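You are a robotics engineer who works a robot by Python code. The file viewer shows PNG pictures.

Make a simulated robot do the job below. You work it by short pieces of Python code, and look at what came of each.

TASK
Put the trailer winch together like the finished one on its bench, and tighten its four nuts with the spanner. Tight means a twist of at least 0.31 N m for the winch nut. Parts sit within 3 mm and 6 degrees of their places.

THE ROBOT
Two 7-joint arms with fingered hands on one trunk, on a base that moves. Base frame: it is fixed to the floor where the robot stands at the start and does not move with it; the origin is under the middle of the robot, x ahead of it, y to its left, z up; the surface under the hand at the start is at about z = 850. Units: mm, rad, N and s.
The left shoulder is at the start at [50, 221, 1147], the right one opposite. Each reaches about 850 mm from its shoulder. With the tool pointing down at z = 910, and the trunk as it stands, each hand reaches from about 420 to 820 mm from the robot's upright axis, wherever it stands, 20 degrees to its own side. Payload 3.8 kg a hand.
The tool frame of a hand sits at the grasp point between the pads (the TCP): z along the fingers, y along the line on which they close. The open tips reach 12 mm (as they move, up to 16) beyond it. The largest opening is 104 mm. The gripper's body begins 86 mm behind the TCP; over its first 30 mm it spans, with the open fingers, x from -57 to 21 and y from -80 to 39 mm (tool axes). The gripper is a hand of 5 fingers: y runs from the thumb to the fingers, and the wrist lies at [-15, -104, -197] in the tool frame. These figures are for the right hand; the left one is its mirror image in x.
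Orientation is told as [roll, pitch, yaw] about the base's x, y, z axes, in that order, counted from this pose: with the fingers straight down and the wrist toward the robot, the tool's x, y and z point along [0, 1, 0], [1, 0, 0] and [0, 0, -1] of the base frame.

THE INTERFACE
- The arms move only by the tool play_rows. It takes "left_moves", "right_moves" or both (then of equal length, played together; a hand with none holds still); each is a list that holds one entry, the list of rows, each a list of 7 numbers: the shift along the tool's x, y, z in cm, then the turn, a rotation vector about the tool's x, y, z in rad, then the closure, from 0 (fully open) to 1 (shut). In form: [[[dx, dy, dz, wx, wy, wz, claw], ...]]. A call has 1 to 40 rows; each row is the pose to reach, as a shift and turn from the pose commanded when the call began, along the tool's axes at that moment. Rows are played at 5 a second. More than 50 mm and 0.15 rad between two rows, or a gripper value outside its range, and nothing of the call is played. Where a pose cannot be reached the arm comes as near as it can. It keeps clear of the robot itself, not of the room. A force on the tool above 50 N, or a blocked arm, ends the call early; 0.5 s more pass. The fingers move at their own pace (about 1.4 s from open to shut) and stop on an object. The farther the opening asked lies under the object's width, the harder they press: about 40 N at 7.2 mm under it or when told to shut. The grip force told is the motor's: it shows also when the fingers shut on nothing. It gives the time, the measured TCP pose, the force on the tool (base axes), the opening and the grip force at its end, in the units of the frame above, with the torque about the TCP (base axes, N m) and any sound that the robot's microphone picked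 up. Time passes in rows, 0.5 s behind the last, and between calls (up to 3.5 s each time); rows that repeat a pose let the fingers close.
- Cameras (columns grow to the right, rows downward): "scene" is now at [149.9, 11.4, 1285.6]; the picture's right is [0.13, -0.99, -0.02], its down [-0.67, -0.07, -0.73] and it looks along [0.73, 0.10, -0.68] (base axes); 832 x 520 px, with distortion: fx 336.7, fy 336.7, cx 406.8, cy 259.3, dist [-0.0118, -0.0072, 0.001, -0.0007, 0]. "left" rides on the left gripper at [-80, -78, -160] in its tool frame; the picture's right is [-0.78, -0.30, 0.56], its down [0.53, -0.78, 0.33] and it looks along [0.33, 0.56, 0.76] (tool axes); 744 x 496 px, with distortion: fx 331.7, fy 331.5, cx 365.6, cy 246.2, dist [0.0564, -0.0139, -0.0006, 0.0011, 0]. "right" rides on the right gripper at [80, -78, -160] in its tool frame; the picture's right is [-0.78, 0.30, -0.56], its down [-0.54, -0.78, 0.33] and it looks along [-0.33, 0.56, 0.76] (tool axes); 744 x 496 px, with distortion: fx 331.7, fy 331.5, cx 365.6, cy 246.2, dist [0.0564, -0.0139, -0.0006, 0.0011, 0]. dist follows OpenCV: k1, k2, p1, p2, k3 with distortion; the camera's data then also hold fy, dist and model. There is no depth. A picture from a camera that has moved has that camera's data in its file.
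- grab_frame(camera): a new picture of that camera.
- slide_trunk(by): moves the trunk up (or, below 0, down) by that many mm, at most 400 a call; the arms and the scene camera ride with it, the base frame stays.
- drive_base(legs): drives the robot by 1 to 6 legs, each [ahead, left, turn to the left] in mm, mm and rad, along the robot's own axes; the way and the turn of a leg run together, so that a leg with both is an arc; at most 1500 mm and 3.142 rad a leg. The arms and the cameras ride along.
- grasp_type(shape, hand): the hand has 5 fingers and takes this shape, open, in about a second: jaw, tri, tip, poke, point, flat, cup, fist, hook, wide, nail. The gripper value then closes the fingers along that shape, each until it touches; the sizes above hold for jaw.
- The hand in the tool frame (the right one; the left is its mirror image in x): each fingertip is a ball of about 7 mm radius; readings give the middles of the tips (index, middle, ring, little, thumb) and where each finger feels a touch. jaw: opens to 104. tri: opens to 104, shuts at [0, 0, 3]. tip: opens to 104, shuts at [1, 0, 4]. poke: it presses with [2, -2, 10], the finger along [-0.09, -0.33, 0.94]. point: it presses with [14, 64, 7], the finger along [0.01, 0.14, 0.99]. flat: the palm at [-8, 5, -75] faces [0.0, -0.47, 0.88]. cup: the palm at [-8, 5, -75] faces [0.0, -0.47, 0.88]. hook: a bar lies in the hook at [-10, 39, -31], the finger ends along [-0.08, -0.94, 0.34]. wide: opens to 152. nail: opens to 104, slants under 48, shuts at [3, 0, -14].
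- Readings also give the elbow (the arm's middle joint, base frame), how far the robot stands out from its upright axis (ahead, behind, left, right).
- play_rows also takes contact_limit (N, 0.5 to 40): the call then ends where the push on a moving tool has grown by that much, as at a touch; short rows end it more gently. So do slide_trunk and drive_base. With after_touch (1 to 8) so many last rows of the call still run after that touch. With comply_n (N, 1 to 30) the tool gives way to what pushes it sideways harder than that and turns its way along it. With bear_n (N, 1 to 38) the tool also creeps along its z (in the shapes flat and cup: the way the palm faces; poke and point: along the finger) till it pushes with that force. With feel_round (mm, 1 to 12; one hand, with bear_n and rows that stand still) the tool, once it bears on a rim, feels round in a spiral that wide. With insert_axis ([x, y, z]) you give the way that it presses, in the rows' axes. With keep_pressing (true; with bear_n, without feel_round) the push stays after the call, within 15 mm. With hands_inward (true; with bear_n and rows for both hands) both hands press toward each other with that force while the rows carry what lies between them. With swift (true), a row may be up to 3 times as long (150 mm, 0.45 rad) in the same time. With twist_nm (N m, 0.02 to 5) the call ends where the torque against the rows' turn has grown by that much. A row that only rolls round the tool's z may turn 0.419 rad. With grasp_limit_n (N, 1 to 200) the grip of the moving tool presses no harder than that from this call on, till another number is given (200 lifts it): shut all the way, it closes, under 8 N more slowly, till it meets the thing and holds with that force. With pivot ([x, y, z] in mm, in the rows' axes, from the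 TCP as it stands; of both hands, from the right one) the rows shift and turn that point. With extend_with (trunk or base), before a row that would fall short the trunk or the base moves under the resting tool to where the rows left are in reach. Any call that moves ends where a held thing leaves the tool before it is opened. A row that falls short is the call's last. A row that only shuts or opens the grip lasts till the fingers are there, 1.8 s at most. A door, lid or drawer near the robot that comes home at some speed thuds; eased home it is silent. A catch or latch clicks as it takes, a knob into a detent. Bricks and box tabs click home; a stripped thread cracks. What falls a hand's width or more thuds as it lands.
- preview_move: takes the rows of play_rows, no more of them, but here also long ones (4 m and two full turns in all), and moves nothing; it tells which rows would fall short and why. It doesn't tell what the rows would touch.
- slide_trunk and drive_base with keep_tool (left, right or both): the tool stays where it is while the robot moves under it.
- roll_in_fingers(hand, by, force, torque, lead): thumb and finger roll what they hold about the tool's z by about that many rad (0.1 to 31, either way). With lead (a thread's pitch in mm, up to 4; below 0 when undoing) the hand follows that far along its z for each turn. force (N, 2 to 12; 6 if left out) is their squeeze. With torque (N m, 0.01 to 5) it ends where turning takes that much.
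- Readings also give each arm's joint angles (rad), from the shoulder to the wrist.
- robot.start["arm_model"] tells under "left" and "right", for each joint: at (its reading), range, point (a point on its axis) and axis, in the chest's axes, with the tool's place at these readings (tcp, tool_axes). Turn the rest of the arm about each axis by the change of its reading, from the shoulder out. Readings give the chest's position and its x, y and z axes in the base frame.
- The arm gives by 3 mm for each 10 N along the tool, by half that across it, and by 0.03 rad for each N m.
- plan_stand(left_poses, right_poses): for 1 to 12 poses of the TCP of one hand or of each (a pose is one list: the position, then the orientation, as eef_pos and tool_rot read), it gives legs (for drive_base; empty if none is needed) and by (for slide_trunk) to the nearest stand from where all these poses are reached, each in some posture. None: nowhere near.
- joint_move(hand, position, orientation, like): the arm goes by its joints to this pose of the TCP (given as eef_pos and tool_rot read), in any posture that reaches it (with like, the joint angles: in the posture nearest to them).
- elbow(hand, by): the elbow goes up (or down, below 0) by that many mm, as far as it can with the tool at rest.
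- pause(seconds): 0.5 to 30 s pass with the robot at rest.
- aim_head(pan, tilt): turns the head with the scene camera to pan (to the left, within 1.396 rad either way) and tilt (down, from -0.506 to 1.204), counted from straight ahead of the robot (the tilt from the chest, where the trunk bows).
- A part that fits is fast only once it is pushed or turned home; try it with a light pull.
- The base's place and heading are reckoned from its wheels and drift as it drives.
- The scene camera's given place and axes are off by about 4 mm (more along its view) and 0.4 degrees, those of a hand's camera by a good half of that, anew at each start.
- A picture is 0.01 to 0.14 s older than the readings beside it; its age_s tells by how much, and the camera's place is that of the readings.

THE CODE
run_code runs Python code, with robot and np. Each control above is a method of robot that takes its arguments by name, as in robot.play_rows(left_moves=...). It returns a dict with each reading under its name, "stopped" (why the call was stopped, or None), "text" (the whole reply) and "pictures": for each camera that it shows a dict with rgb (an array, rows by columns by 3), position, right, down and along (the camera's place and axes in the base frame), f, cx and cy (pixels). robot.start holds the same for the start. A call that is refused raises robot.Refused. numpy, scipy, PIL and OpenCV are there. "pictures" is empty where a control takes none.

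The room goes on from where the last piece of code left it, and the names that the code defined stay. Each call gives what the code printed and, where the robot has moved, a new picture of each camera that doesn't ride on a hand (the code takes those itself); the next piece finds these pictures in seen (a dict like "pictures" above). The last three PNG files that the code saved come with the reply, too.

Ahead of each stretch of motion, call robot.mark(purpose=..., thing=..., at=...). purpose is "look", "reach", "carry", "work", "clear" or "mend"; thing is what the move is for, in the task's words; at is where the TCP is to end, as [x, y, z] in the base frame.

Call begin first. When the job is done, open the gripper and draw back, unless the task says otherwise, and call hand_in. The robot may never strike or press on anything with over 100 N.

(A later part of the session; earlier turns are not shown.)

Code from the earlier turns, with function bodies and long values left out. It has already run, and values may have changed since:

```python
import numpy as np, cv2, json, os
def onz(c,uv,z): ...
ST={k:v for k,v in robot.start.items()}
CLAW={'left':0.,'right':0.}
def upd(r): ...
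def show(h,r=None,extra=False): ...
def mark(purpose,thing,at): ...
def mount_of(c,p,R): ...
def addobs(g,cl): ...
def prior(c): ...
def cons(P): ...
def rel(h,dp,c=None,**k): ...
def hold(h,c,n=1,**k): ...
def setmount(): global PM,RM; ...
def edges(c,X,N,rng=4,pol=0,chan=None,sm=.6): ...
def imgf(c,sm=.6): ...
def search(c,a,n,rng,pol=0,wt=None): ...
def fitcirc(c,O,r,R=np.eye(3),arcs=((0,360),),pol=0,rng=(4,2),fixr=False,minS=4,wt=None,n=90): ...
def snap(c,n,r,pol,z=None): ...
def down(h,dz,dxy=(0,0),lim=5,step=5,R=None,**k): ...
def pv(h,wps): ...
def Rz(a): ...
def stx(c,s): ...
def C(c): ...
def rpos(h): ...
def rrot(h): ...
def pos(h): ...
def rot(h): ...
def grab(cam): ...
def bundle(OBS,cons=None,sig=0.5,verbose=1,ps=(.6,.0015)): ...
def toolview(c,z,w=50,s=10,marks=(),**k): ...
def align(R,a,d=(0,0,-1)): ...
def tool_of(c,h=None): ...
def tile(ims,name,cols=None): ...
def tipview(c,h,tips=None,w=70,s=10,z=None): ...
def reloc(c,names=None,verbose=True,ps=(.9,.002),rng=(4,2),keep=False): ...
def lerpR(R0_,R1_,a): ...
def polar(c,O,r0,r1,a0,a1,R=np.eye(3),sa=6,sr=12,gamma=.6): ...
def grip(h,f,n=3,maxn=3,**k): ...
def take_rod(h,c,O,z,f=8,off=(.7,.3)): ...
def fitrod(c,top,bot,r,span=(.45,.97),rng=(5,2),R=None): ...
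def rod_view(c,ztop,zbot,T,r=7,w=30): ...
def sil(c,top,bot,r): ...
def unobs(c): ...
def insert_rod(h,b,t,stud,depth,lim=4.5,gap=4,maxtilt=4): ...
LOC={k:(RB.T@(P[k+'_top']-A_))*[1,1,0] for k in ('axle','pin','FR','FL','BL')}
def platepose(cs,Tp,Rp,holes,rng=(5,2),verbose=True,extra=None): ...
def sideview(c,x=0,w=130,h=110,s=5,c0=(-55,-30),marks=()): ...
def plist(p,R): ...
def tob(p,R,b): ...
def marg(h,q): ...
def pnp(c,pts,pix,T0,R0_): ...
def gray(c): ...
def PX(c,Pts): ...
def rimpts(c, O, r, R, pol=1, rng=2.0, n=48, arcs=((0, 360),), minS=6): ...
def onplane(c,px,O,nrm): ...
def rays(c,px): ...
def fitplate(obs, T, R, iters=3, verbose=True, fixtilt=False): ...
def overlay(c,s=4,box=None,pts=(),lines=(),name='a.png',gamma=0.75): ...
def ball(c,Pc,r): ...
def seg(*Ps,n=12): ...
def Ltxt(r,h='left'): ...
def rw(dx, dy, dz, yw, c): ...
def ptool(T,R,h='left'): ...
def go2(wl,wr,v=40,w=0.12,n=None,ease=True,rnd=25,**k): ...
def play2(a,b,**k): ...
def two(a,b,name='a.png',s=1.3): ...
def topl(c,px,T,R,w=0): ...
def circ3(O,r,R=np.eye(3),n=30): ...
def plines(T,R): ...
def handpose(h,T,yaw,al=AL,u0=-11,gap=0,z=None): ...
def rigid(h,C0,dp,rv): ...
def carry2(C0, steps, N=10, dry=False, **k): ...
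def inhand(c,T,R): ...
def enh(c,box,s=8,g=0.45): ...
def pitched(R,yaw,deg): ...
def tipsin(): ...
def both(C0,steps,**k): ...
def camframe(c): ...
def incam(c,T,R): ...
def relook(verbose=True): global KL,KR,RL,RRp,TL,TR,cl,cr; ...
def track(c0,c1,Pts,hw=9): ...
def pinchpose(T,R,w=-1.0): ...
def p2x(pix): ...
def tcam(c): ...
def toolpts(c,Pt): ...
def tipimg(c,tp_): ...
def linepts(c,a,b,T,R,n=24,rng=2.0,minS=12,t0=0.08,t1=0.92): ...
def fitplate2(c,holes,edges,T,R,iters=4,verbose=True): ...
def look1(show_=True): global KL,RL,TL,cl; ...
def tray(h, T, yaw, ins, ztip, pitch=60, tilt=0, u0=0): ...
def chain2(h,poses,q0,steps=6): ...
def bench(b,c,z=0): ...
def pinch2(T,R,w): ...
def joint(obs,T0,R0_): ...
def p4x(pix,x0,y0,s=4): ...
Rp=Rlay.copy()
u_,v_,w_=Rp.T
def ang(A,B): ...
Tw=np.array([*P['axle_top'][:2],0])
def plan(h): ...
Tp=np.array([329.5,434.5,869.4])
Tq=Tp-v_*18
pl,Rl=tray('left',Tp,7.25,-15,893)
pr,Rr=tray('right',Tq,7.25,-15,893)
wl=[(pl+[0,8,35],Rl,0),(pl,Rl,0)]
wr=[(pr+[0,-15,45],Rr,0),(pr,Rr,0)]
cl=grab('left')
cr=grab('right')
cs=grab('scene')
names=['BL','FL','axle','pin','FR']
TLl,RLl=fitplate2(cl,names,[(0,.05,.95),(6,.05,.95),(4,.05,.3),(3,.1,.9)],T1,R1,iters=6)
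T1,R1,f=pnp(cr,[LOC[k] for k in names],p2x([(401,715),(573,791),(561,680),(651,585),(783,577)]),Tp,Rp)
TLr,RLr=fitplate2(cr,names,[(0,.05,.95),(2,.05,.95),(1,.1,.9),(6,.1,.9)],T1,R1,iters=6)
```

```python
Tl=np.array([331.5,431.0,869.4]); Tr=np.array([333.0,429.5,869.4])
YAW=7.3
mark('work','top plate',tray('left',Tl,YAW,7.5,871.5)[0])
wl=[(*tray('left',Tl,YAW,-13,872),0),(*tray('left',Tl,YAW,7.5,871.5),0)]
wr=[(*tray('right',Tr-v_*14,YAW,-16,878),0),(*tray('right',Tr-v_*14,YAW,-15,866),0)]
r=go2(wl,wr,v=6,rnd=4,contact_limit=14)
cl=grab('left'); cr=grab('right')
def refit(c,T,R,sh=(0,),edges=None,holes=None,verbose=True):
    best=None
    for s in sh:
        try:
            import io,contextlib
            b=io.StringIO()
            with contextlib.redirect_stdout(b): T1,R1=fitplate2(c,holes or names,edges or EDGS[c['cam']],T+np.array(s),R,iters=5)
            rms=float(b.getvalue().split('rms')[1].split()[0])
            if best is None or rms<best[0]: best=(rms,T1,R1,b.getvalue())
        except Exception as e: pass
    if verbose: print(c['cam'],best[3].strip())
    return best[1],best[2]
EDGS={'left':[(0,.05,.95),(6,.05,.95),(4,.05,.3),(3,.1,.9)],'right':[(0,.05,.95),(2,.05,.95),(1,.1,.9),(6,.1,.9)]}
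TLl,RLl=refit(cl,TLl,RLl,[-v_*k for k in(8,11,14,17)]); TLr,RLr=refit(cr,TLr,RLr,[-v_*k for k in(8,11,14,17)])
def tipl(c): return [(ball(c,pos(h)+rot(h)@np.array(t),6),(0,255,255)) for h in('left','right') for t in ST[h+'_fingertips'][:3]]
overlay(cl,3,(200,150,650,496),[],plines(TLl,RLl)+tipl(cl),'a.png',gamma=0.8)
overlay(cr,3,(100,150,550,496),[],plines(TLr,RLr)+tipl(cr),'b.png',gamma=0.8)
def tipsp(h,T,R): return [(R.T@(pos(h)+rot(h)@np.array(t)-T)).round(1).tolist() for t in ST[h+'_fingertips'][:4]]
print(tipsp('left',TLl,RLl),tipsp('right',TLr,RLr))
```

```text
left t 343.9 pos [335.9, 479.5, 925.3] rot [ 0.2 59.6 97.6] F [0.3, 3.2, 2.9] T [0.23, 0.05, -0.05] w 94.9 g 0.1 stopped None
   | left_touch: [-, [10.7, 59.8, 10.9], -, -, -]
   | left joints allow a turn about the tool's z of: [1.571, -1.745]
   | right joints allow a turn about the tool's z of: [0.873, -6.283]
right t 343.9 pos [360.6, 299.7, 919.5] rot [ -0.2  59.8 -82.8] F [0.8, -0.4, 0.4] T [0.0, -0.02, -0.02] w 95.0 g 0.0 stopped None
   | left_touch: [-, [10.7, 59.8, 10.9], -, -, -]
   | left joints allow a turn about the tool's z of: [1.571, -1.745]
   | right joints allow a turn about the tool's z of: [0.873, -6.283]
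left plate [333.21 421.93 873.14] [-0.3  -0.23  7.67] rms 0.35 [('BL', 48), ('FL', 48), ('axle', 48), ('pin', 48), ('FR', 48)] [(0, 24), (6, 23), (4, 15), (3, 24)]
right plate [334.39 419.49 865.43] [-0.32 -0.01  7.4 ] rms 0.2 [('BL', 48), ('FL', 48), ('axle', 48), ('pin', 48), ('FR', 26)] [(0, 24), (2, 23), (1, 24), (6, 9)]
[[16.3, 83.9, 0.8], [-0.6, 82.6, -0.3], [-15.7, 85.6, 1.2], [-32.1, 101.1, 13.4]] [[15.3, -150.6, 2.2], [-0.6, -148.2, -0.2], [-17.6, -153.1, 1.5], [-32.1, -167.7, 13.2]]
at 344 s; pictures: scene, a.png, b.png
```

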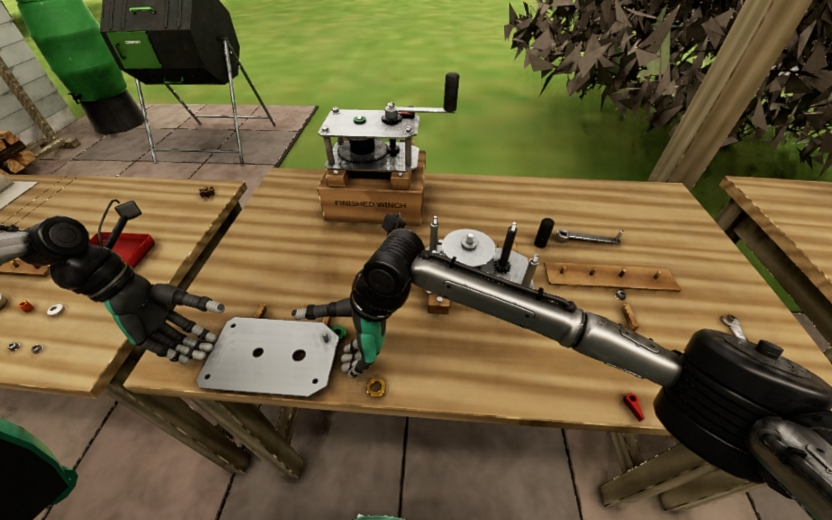

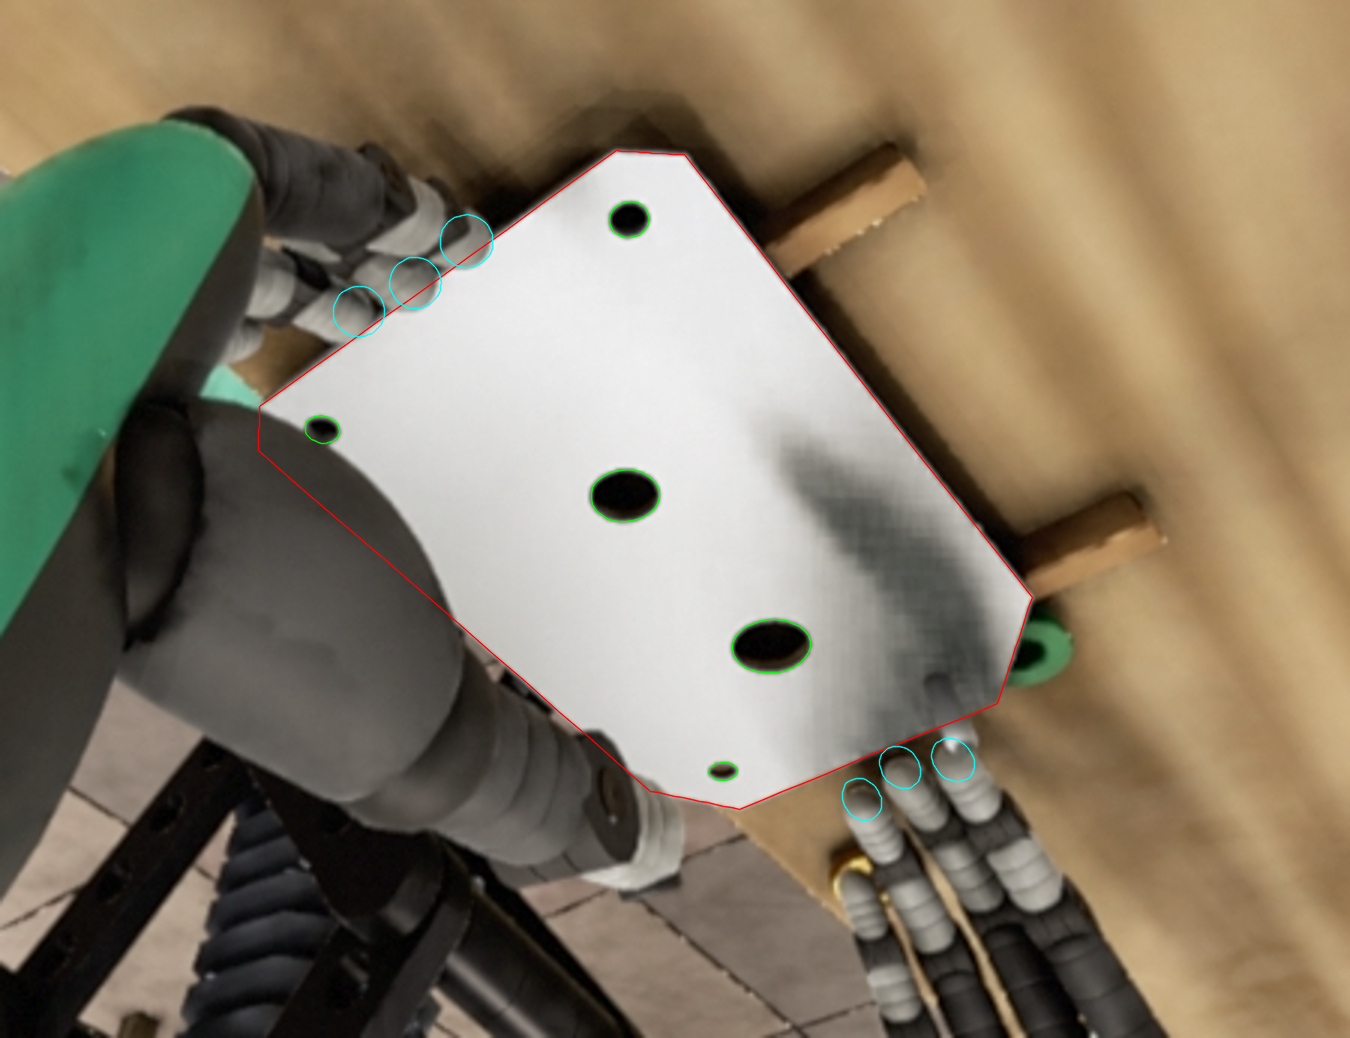

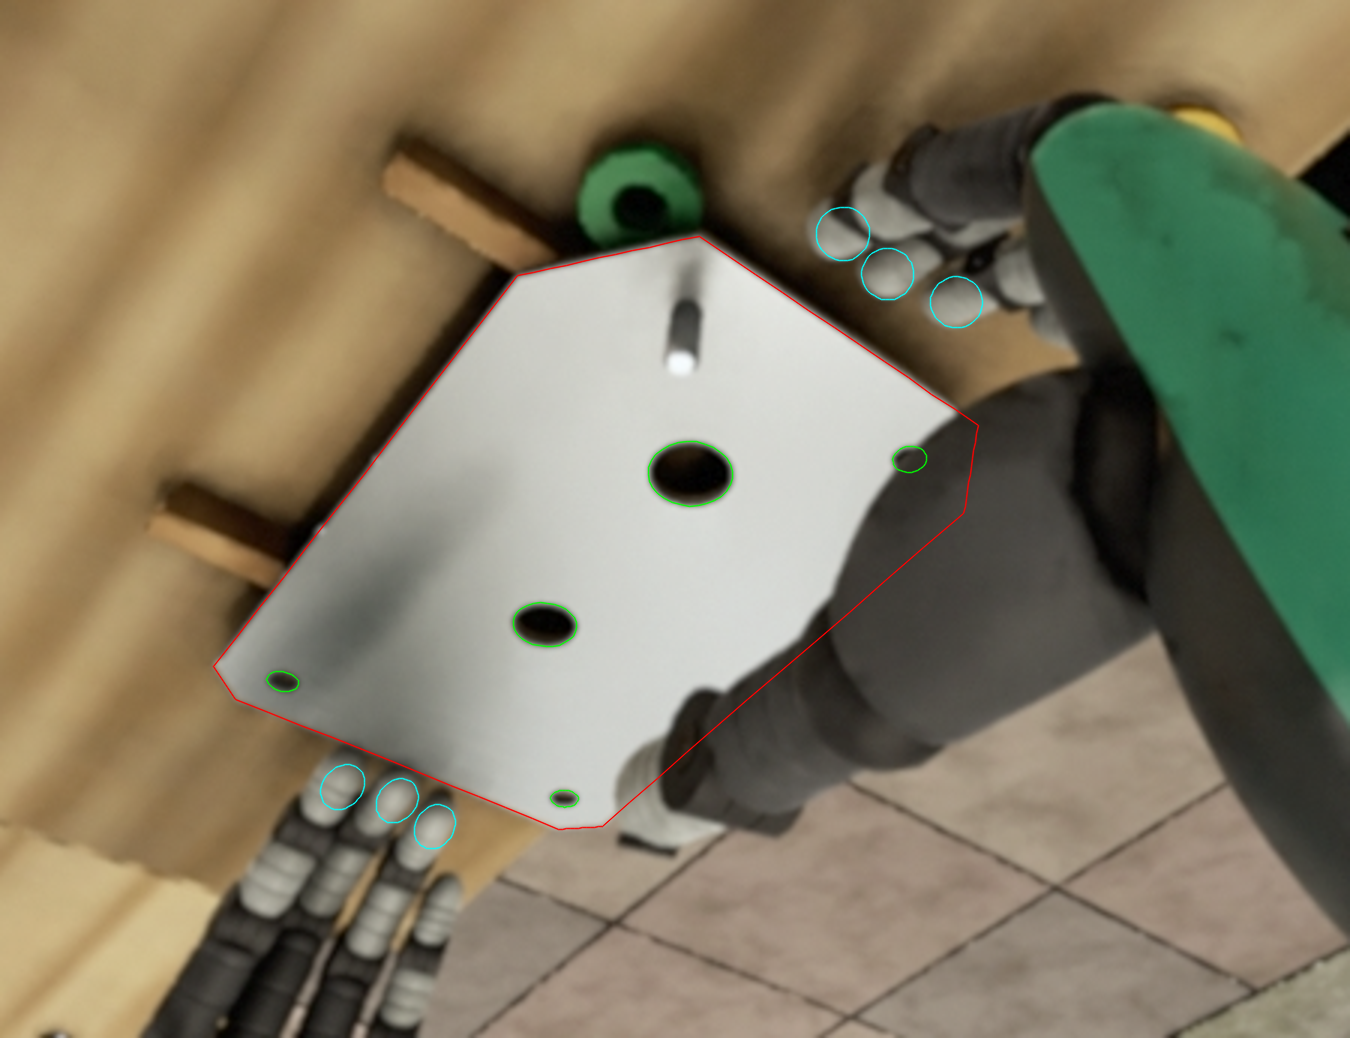

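```python
Tn=np.array([334.0,417.5,869.4])
mark('reach','top plate',tray('left',Tn,YAW,14,857)[0])
wl=[(*tray('left',Tn,YAW,-10.5,871),0),(*tray('left',Tn,YAW,-10,857),0)]
wr=[(*tray('right',Tn,YAW,-11,857),0)]
r=go2(wl,wr,v=5,rnd=2,contact_limit=5)
def tipw(h): return np.array([pos(h)+rot(h)@np.array(t) for t in ST[h+'_fingertips']])
print(tipw('left').round(1),tipw('right').round(1))
```

```text
left t 345.6 pos [337.4, 482.2, 910.4] rot [ 0.1 60.3 97.5] F [-1.1, 0.9, 1.1] T [0.1, 0.01, 0.01] w 95.0 g 0.0 stopped None
   | left_touch: [[-8.9, 65.4, 8.5], -, -, -, -]
   | left joints allow a turn about the tool's z of: [1.047, -1.745]
   | right joints allow a turn about the tool's z of: [0.873, -2.094]
right t 345.6 pos [359.2, 307.6, 911.6] rot [  0.3  60.1 -82.4] F [0.2, -0.3, 0.4] T [-0.01, -0.02, -0.01] w 95.0 g 0.1 stopped None
   | left_touch: [[-8.9, 65.4, 8.5], -, -, -, -]
   | left joints allow a turn about the tool's z of: [1.047, -1.745]
   | right joints allow a turn about the tool's z of: [0.873, -2.094]
[[340.  507.9 858.5]
 [323.3 504.9 857.9]
 [307.8 506.8 858.6]
 [289.4 520.2 870.5]
 [341.8 452.2 961.3]] [[367.7 280.3 860.4]
 [351.7 280.7 858. ]
 [335.4 273.6 859.6]
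 [322.9 257.3 871.2]
 [355.1 337.7 963.1]]
at 346 s; pictures: scene
```

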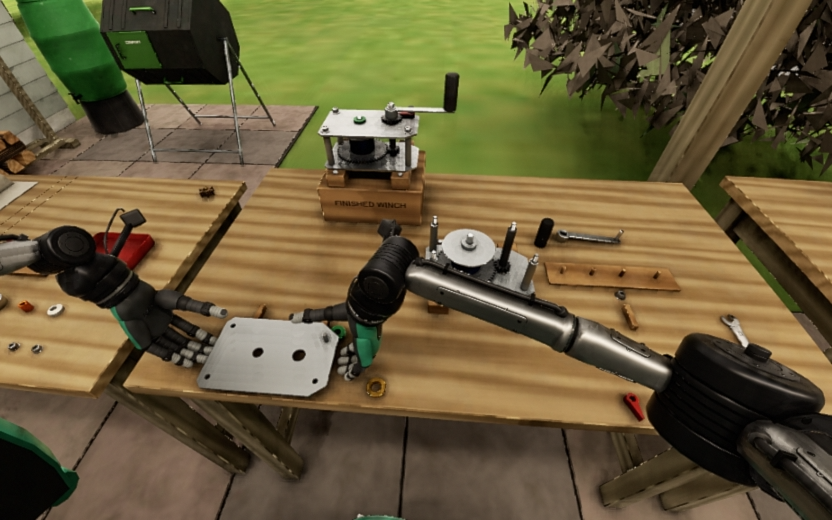

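```python
def rel2(steps,**k):
    a=[(pos('left')+np.array(s[0],float),rot('left'),CLAW['left']) for s in steps]; b=[(pos('right')+np.array(s[1],float),rot('right'),CLAW['right']) for s in steps]
    return play2(a,b,**k)
st=[(2,.5),(5,.6),(9,.6),(13,.6),(17,.8),(20,1.2),(22.5,1.8),(24,2.5),(24,2.5)]
r=rel2([(-v_*d+w_*z,v_*d*25/24+w_*z) for d,z in st],contact_limit=18)
cl=grab('left'); cr=grab('right')
TLl,RLl=refit(cl,TLl,RLl,[w_*k for k in(0,3,6,9)],holes=['BL','axle','pin','FR']); TLr,RLr=refit(cr,TLr,RLr,[w_*k for k in(0,3,6,9)],holes=['BL','FL','axle','pin'])
overlay(cl,3,(200,150,650,496),[],plines(TLl,RLl)+tipl(cl),'a.png',gamma=0.8)
overlay(cr,3,(100,150,550,496),[],plines(TLr,RLr)+tipl(cr),'b.png',gamma=0.8)
print(tipsp('left',TLl,RLl),tipsp('right',TLr,RLr)); print(ST['left_fingertips'],ST['right_fingertips'])
```

```text
left t 349.9 pos [338.2, 463.8, 910.7] rot [ 0.2 59.1 97.7] F [-1.6, 10.5, -1.7] T [0.44, -0.03, 0.0] w 95.1 g 0.0 stopped None
   | left_touch: [[-7.3, 56.0, -5.0], -, [28.4, 55.1, -6.3], -, -]
   | right_touch: [[6.7, 52.3, -10.0], -, [-27.7, 56.2, -8.0], -, -]
   | left joints allow a turn about the tool's z of: [0.698, -1.92]
   | right joints allow a turn about the tool's z of: [0.873, -2.094]
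right t 349.9 pos [356.8, 326.8, 909.8] rot [  0.2  59.  -82.6] F [1.1, -11.0, -4.1] T [-0.26, -0.07, -0.01] w 95.0 g 0.1 stopped None
   | left_touch: [[-7.3, 56.0, -5.0], -, [28.4, 55.1, -6.3], -, -]
   | right_touch: [[6.7, 52.3, -10.0], -, [-27.7, 56.2, -8.0], -, -]
   | left joints allow a turn about the tool's z of: [0.698, -1.92]
   | right joints allow a turn about the tool's z of: [0.873, -2.094]
left plate [330.8  418.67 877.81] [-0.17 -6.67  7.89] rms 0.18 [('BL', 48), ('axle', 48), ('pin', 48), ('FR', 48)] [(0, 24), (6, 20), (3, 11)]
right plate [332.24 415.25 869.74] [-0.44 -5.81  7.8 ] rms 0.32 [('BL', 34), ('FL', 40), ('axle', 48), ('pin', 48)] [(0, 21), (2, 23), (1, 21), (6, 12)]
[[17.8, 72.2, -21.2], [0.4, 70.5, -20.0], [-16.5, 73.6, -16.0], [-29.4, 88.6, -2.4]] [[17.4, -120.6, -14.4], [-0.2, -117.6, -14.0], [-16.6, -123.7, -11.4], [-30.3, -136.7, 2.7]]
[[-6.4, 59.6, 1.8], [11.0, 59.4, 3.7], [28.3, 59.3, 0.2], [42.8, 56.7, -18.8], [-0.3, -58.9, 0.6]] [[6.5, 59.3, 1.7], [-11.1, 59.0, 4.9], [-27.6, 61.4, -1.0], [-42.6, 57.2, -18.7], [-0.2, -60.1, 1.2]]
at 350 s; pictures: scene, a.png, b.png
```

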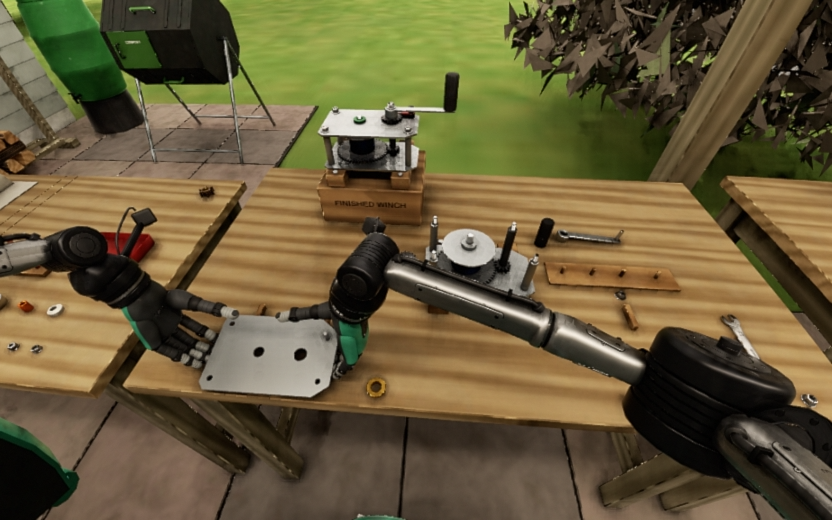

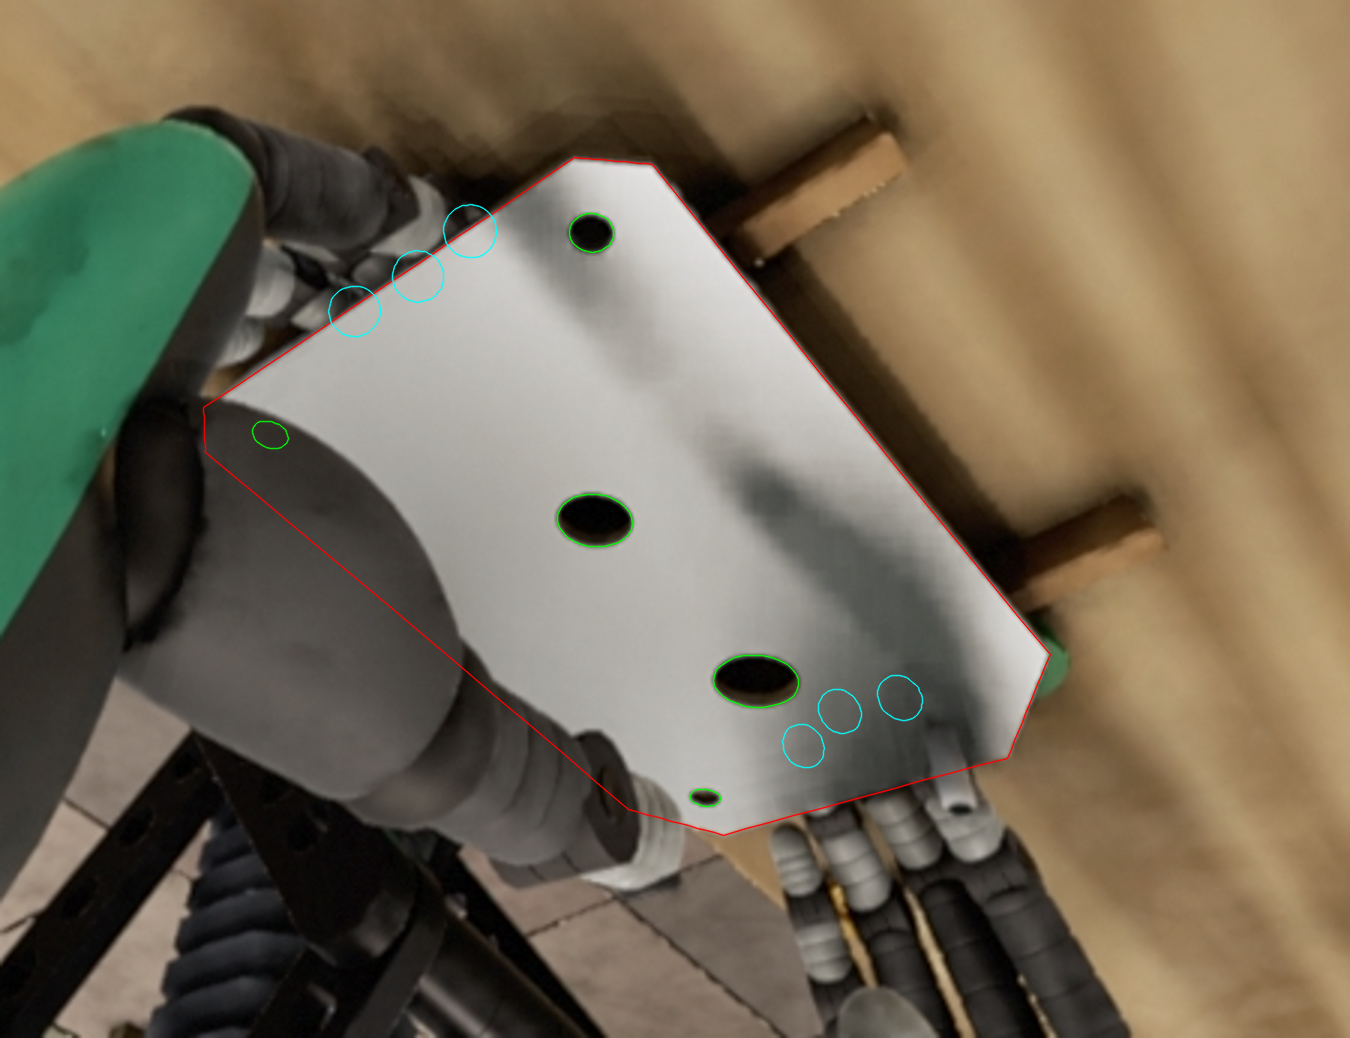

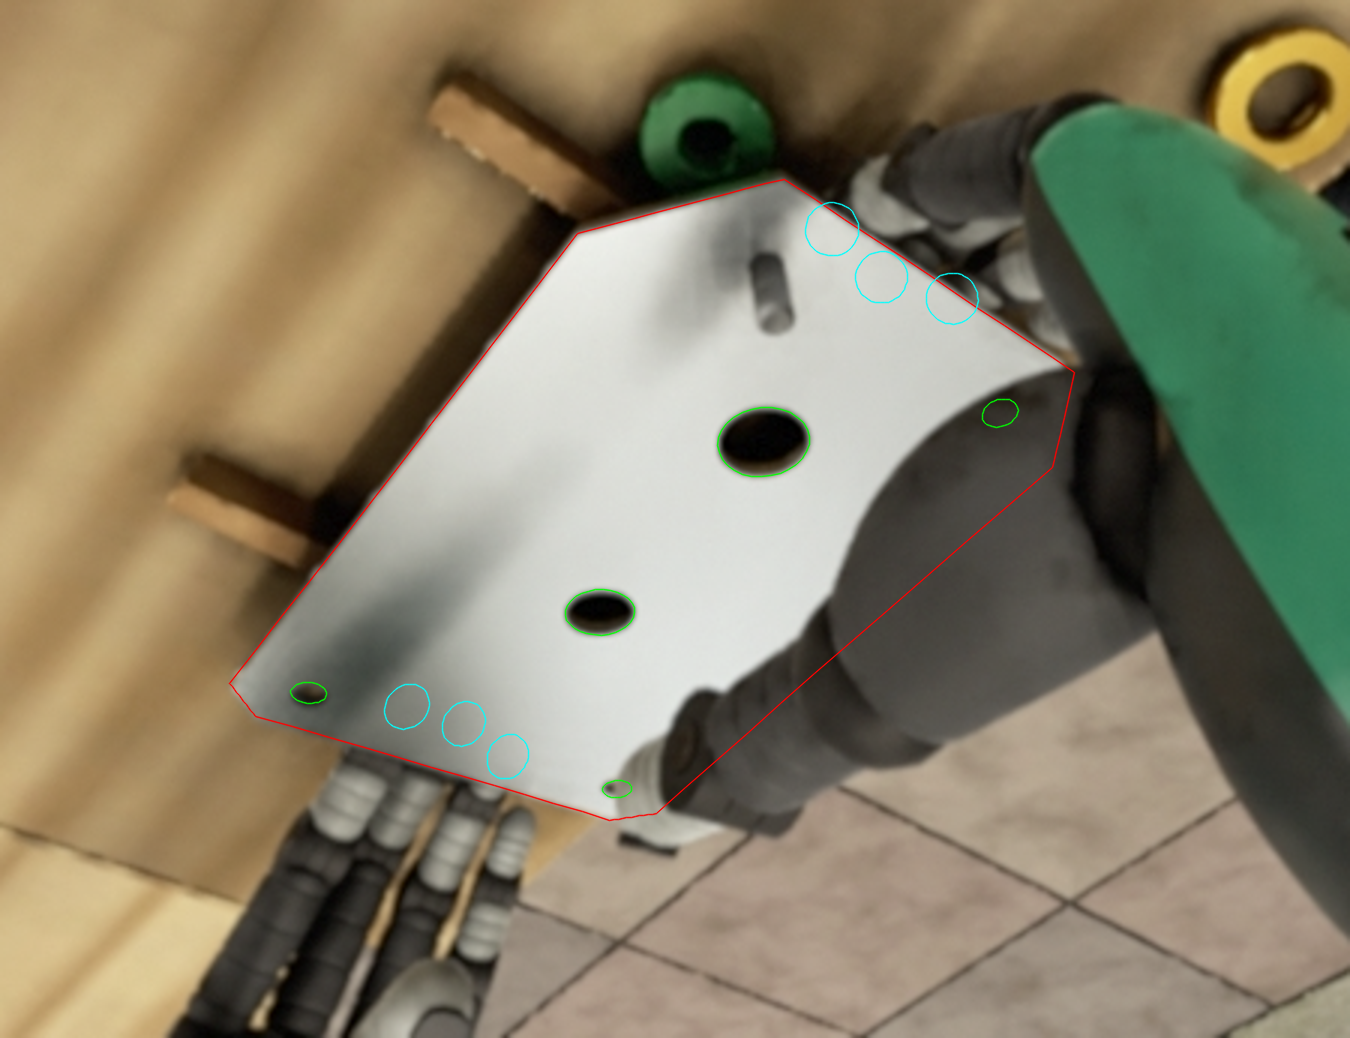

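```python
Cc=(tipw('left')[1]+tipw('right')[1])/2+[0,0,12]
mark('carry','top plate',tray('left',Tw,YAW,14,1015)[0])
KLl=incam(cl,TLl,RLl); KLr=incam(cr,TLr,RLr)
st=[(1.5,0),(4,0.3),(7,1.2),(11,2.5),(15,4),(19,5.3),(23,6),(25,6.2),(25,6.2)]
r=both(Cc,[(w_*z,v_*np.radians(a)) for z,a in st])
def look2(save=True,sh=None):
    global cl,cr,TLl,RLl,TLr,RLr,KLl,KLr
    cl=grab('left'); cr=grab('right')
    sh=sh or [np.zeros(3),w_*2,-w_*2,u_*2,-u_*2]
    o,M=camframe(cl); TLl,RLl=refit(cl,o+M@KLl[0],M@KLl[1],sh,holes=['BL','axle','pin','FR'],edges=[(0,.05,.95),(6,.05,.95),(1,.1,.9),(7,.1,.9)])
    o,M=camframe(cr); TLr,RLr=refit(cr,o+M@KLr[0],M@KLr[1],sh,holes=['BL','axle','pin'],edges=[(0,.05,.95),(2,.05,.95),(1,.1,.9),(6,.1,.9)])
    KLl=incam(cl,TLl,RLl); KLr=incam(cr,TLr,RLr)
    if save:
        overlay(cl,2,None,[],plines(TLl,RLl),'a.png',gamma=0.8); overlay(cr,2,None,[],plines(TLr,RLr),'b.png',gamma=0.8)
    print(tipsp('left',TLl,RLl)[:3],tipsp('right',TLr,RLr)[:3])
look2()
```

```text
time: 352.2
left_eef_pos: [344.9, 460.7, 933.8]
left_tool_rot: [0.216, 1.043, 1.884]
left_wrist_force: [0.4, 2.4, -4.2]
left_wrist_torque: [-0.06, -0.1, -0.08]
left_gripper_width: 93.9
left_gripper_force: 0.0
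left_fingertips: [[-6.4, 44.4, 6.6], [11.0, 59.4, 3.7], [26.6, 58.0, 1.8], [42.8, 56.7, -18.8], [-0.3, -58.9, 0.6]]
left_touch: [[-5.0, 37.7, -24.0], -, [30.5, 55.4, -11.9], -, -]
right_eef_pos: [360.8, 332.0, 933.6]
right_tool_rot: [-0.197, 1.039, -1.613]
right_wrist_force: [0.5, -0.8, -3.7]
right_wrist_torque: [0.12, -0.07, 0.02]
right_gripper_width: 94.6
right_gripper_force: 0.0
right_fingertips: [[5.0, 45.6, 5.6], [-11.1, 59.0, 4.9], [-26.6, 60.7, -1.1], [-42.6, 57.2, -18.7], [-0.2, -60.1, 1.2]]
right_touch: [[3.6, 40.0, -22.8], -, [-31.2, 57.5, -14.4], -, -]
left plate [361.83 513.46 990.63] [52.94  7.78  0.87] rms 0.64 [('BL', 40)] [(0, 5)]
right plate [327.9  419.01 901.93] [ -4.93 -40.89 -16.04] rms 0.0 [] []
[[-3.9, -102.4, -31.3], [-21.9, -107.4, -44.9], [-37.6, -106.5, -43.3]] [[41.1, -86.5, -57.7], [25.1, -100.1, -57.7], [18.3, -112.5, -48.8]]
at 352 s; pictures: scene, a.png, b.png
```

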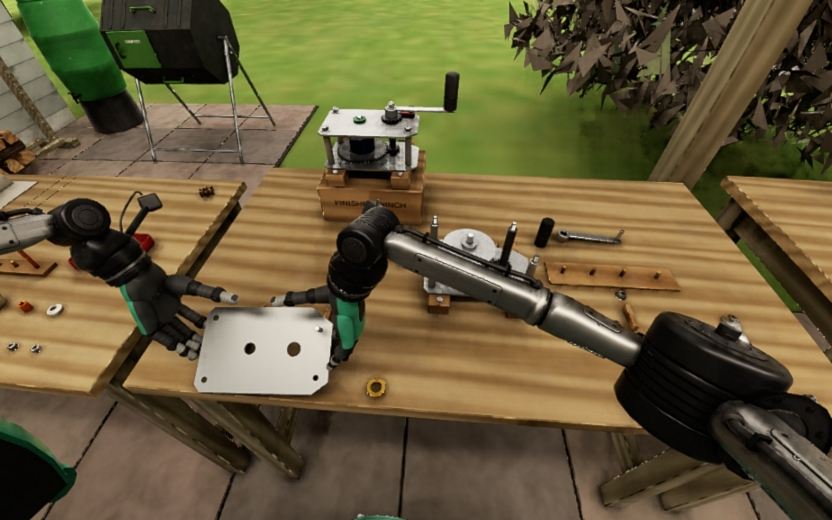

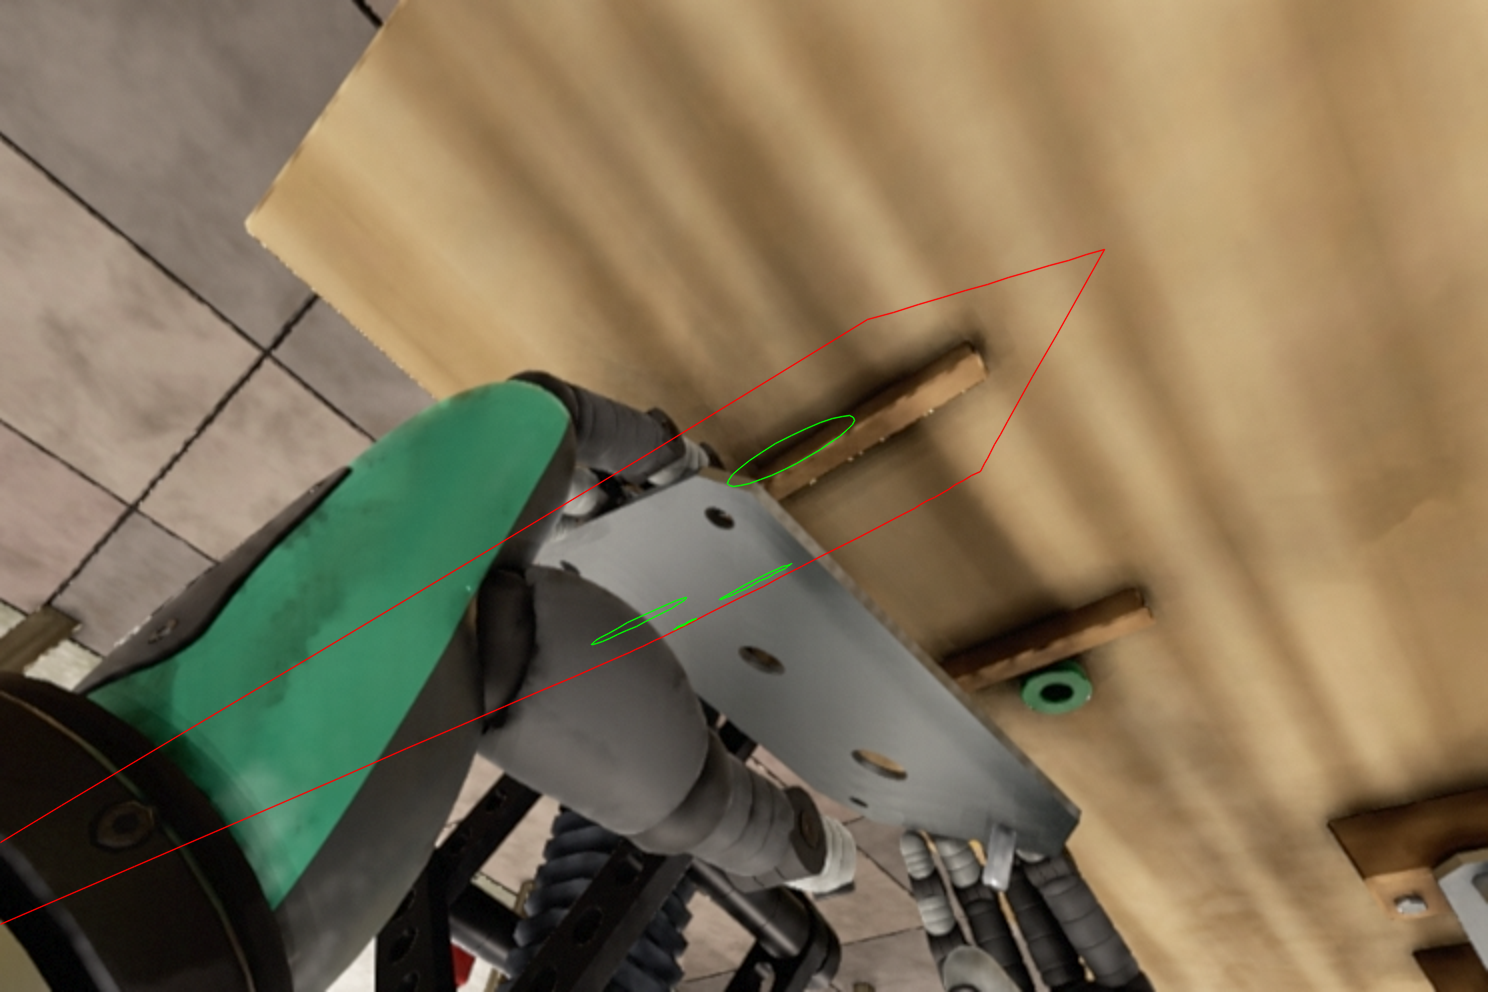

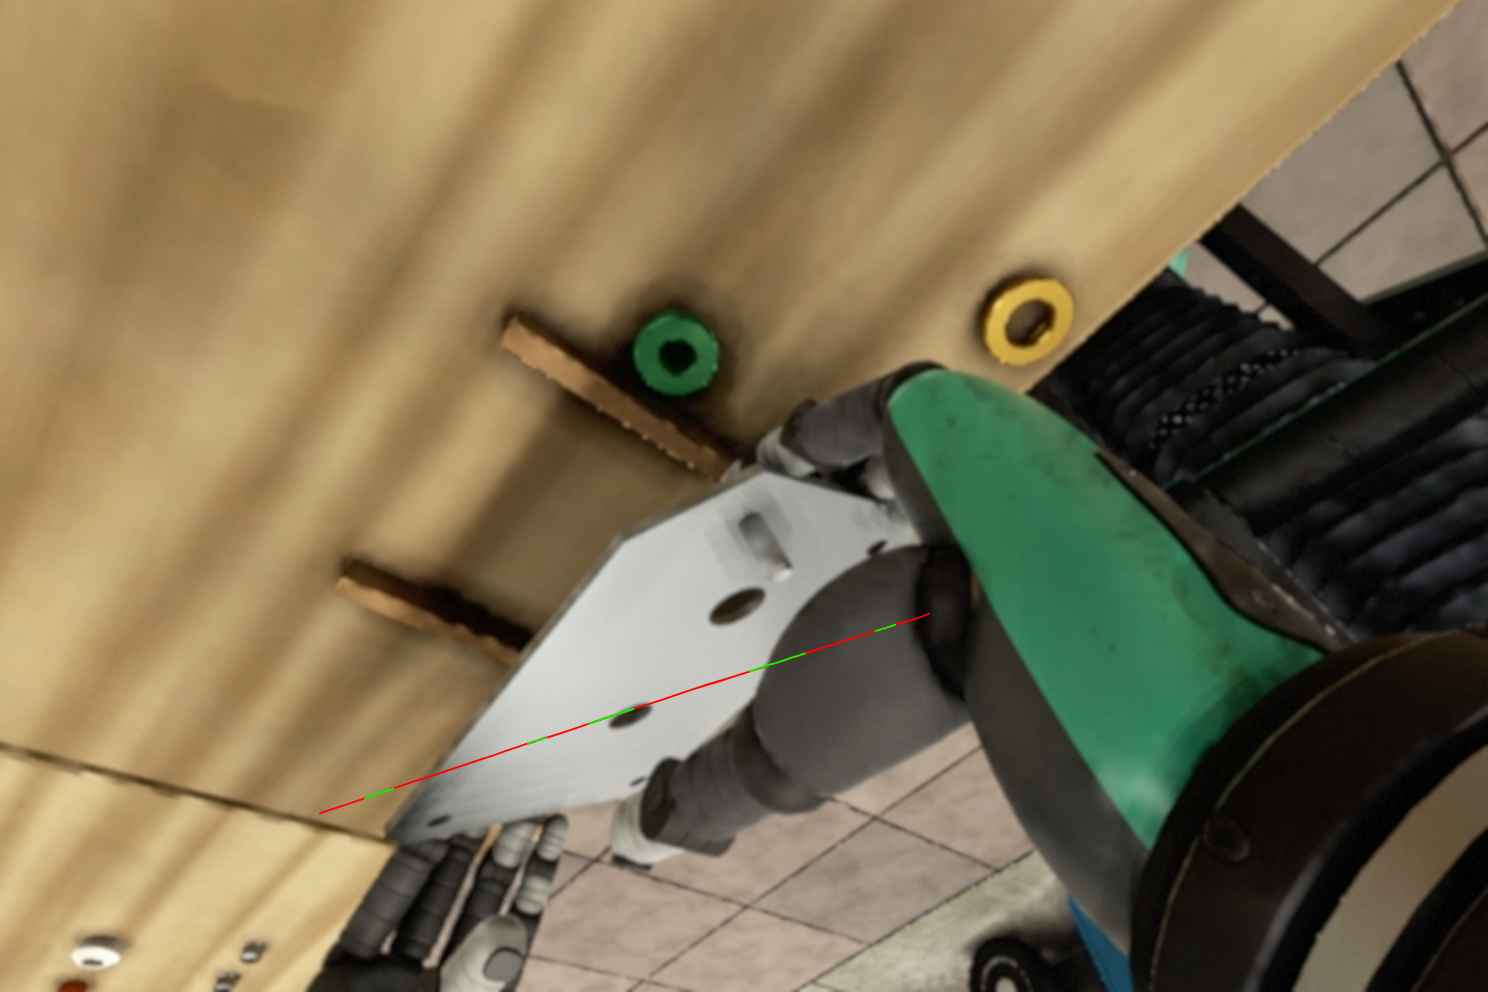

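```python
cl=grab('left'); cr=grab('right'); cs=grab('scene')
overlay(cl,2,None,[],[],'a.png',gamma=0.8); overlay(cr,2,None,[],[],'b.png',gamma=0.8); overlay(cs,4,(100,220,420,440),[],[],'c.png',gamma=0.8)
r=robot.grab_frame(camera='left'); print(r['text'])
```

```text
taken
at 356 s; pictures: a.png, b.png, c.png
```

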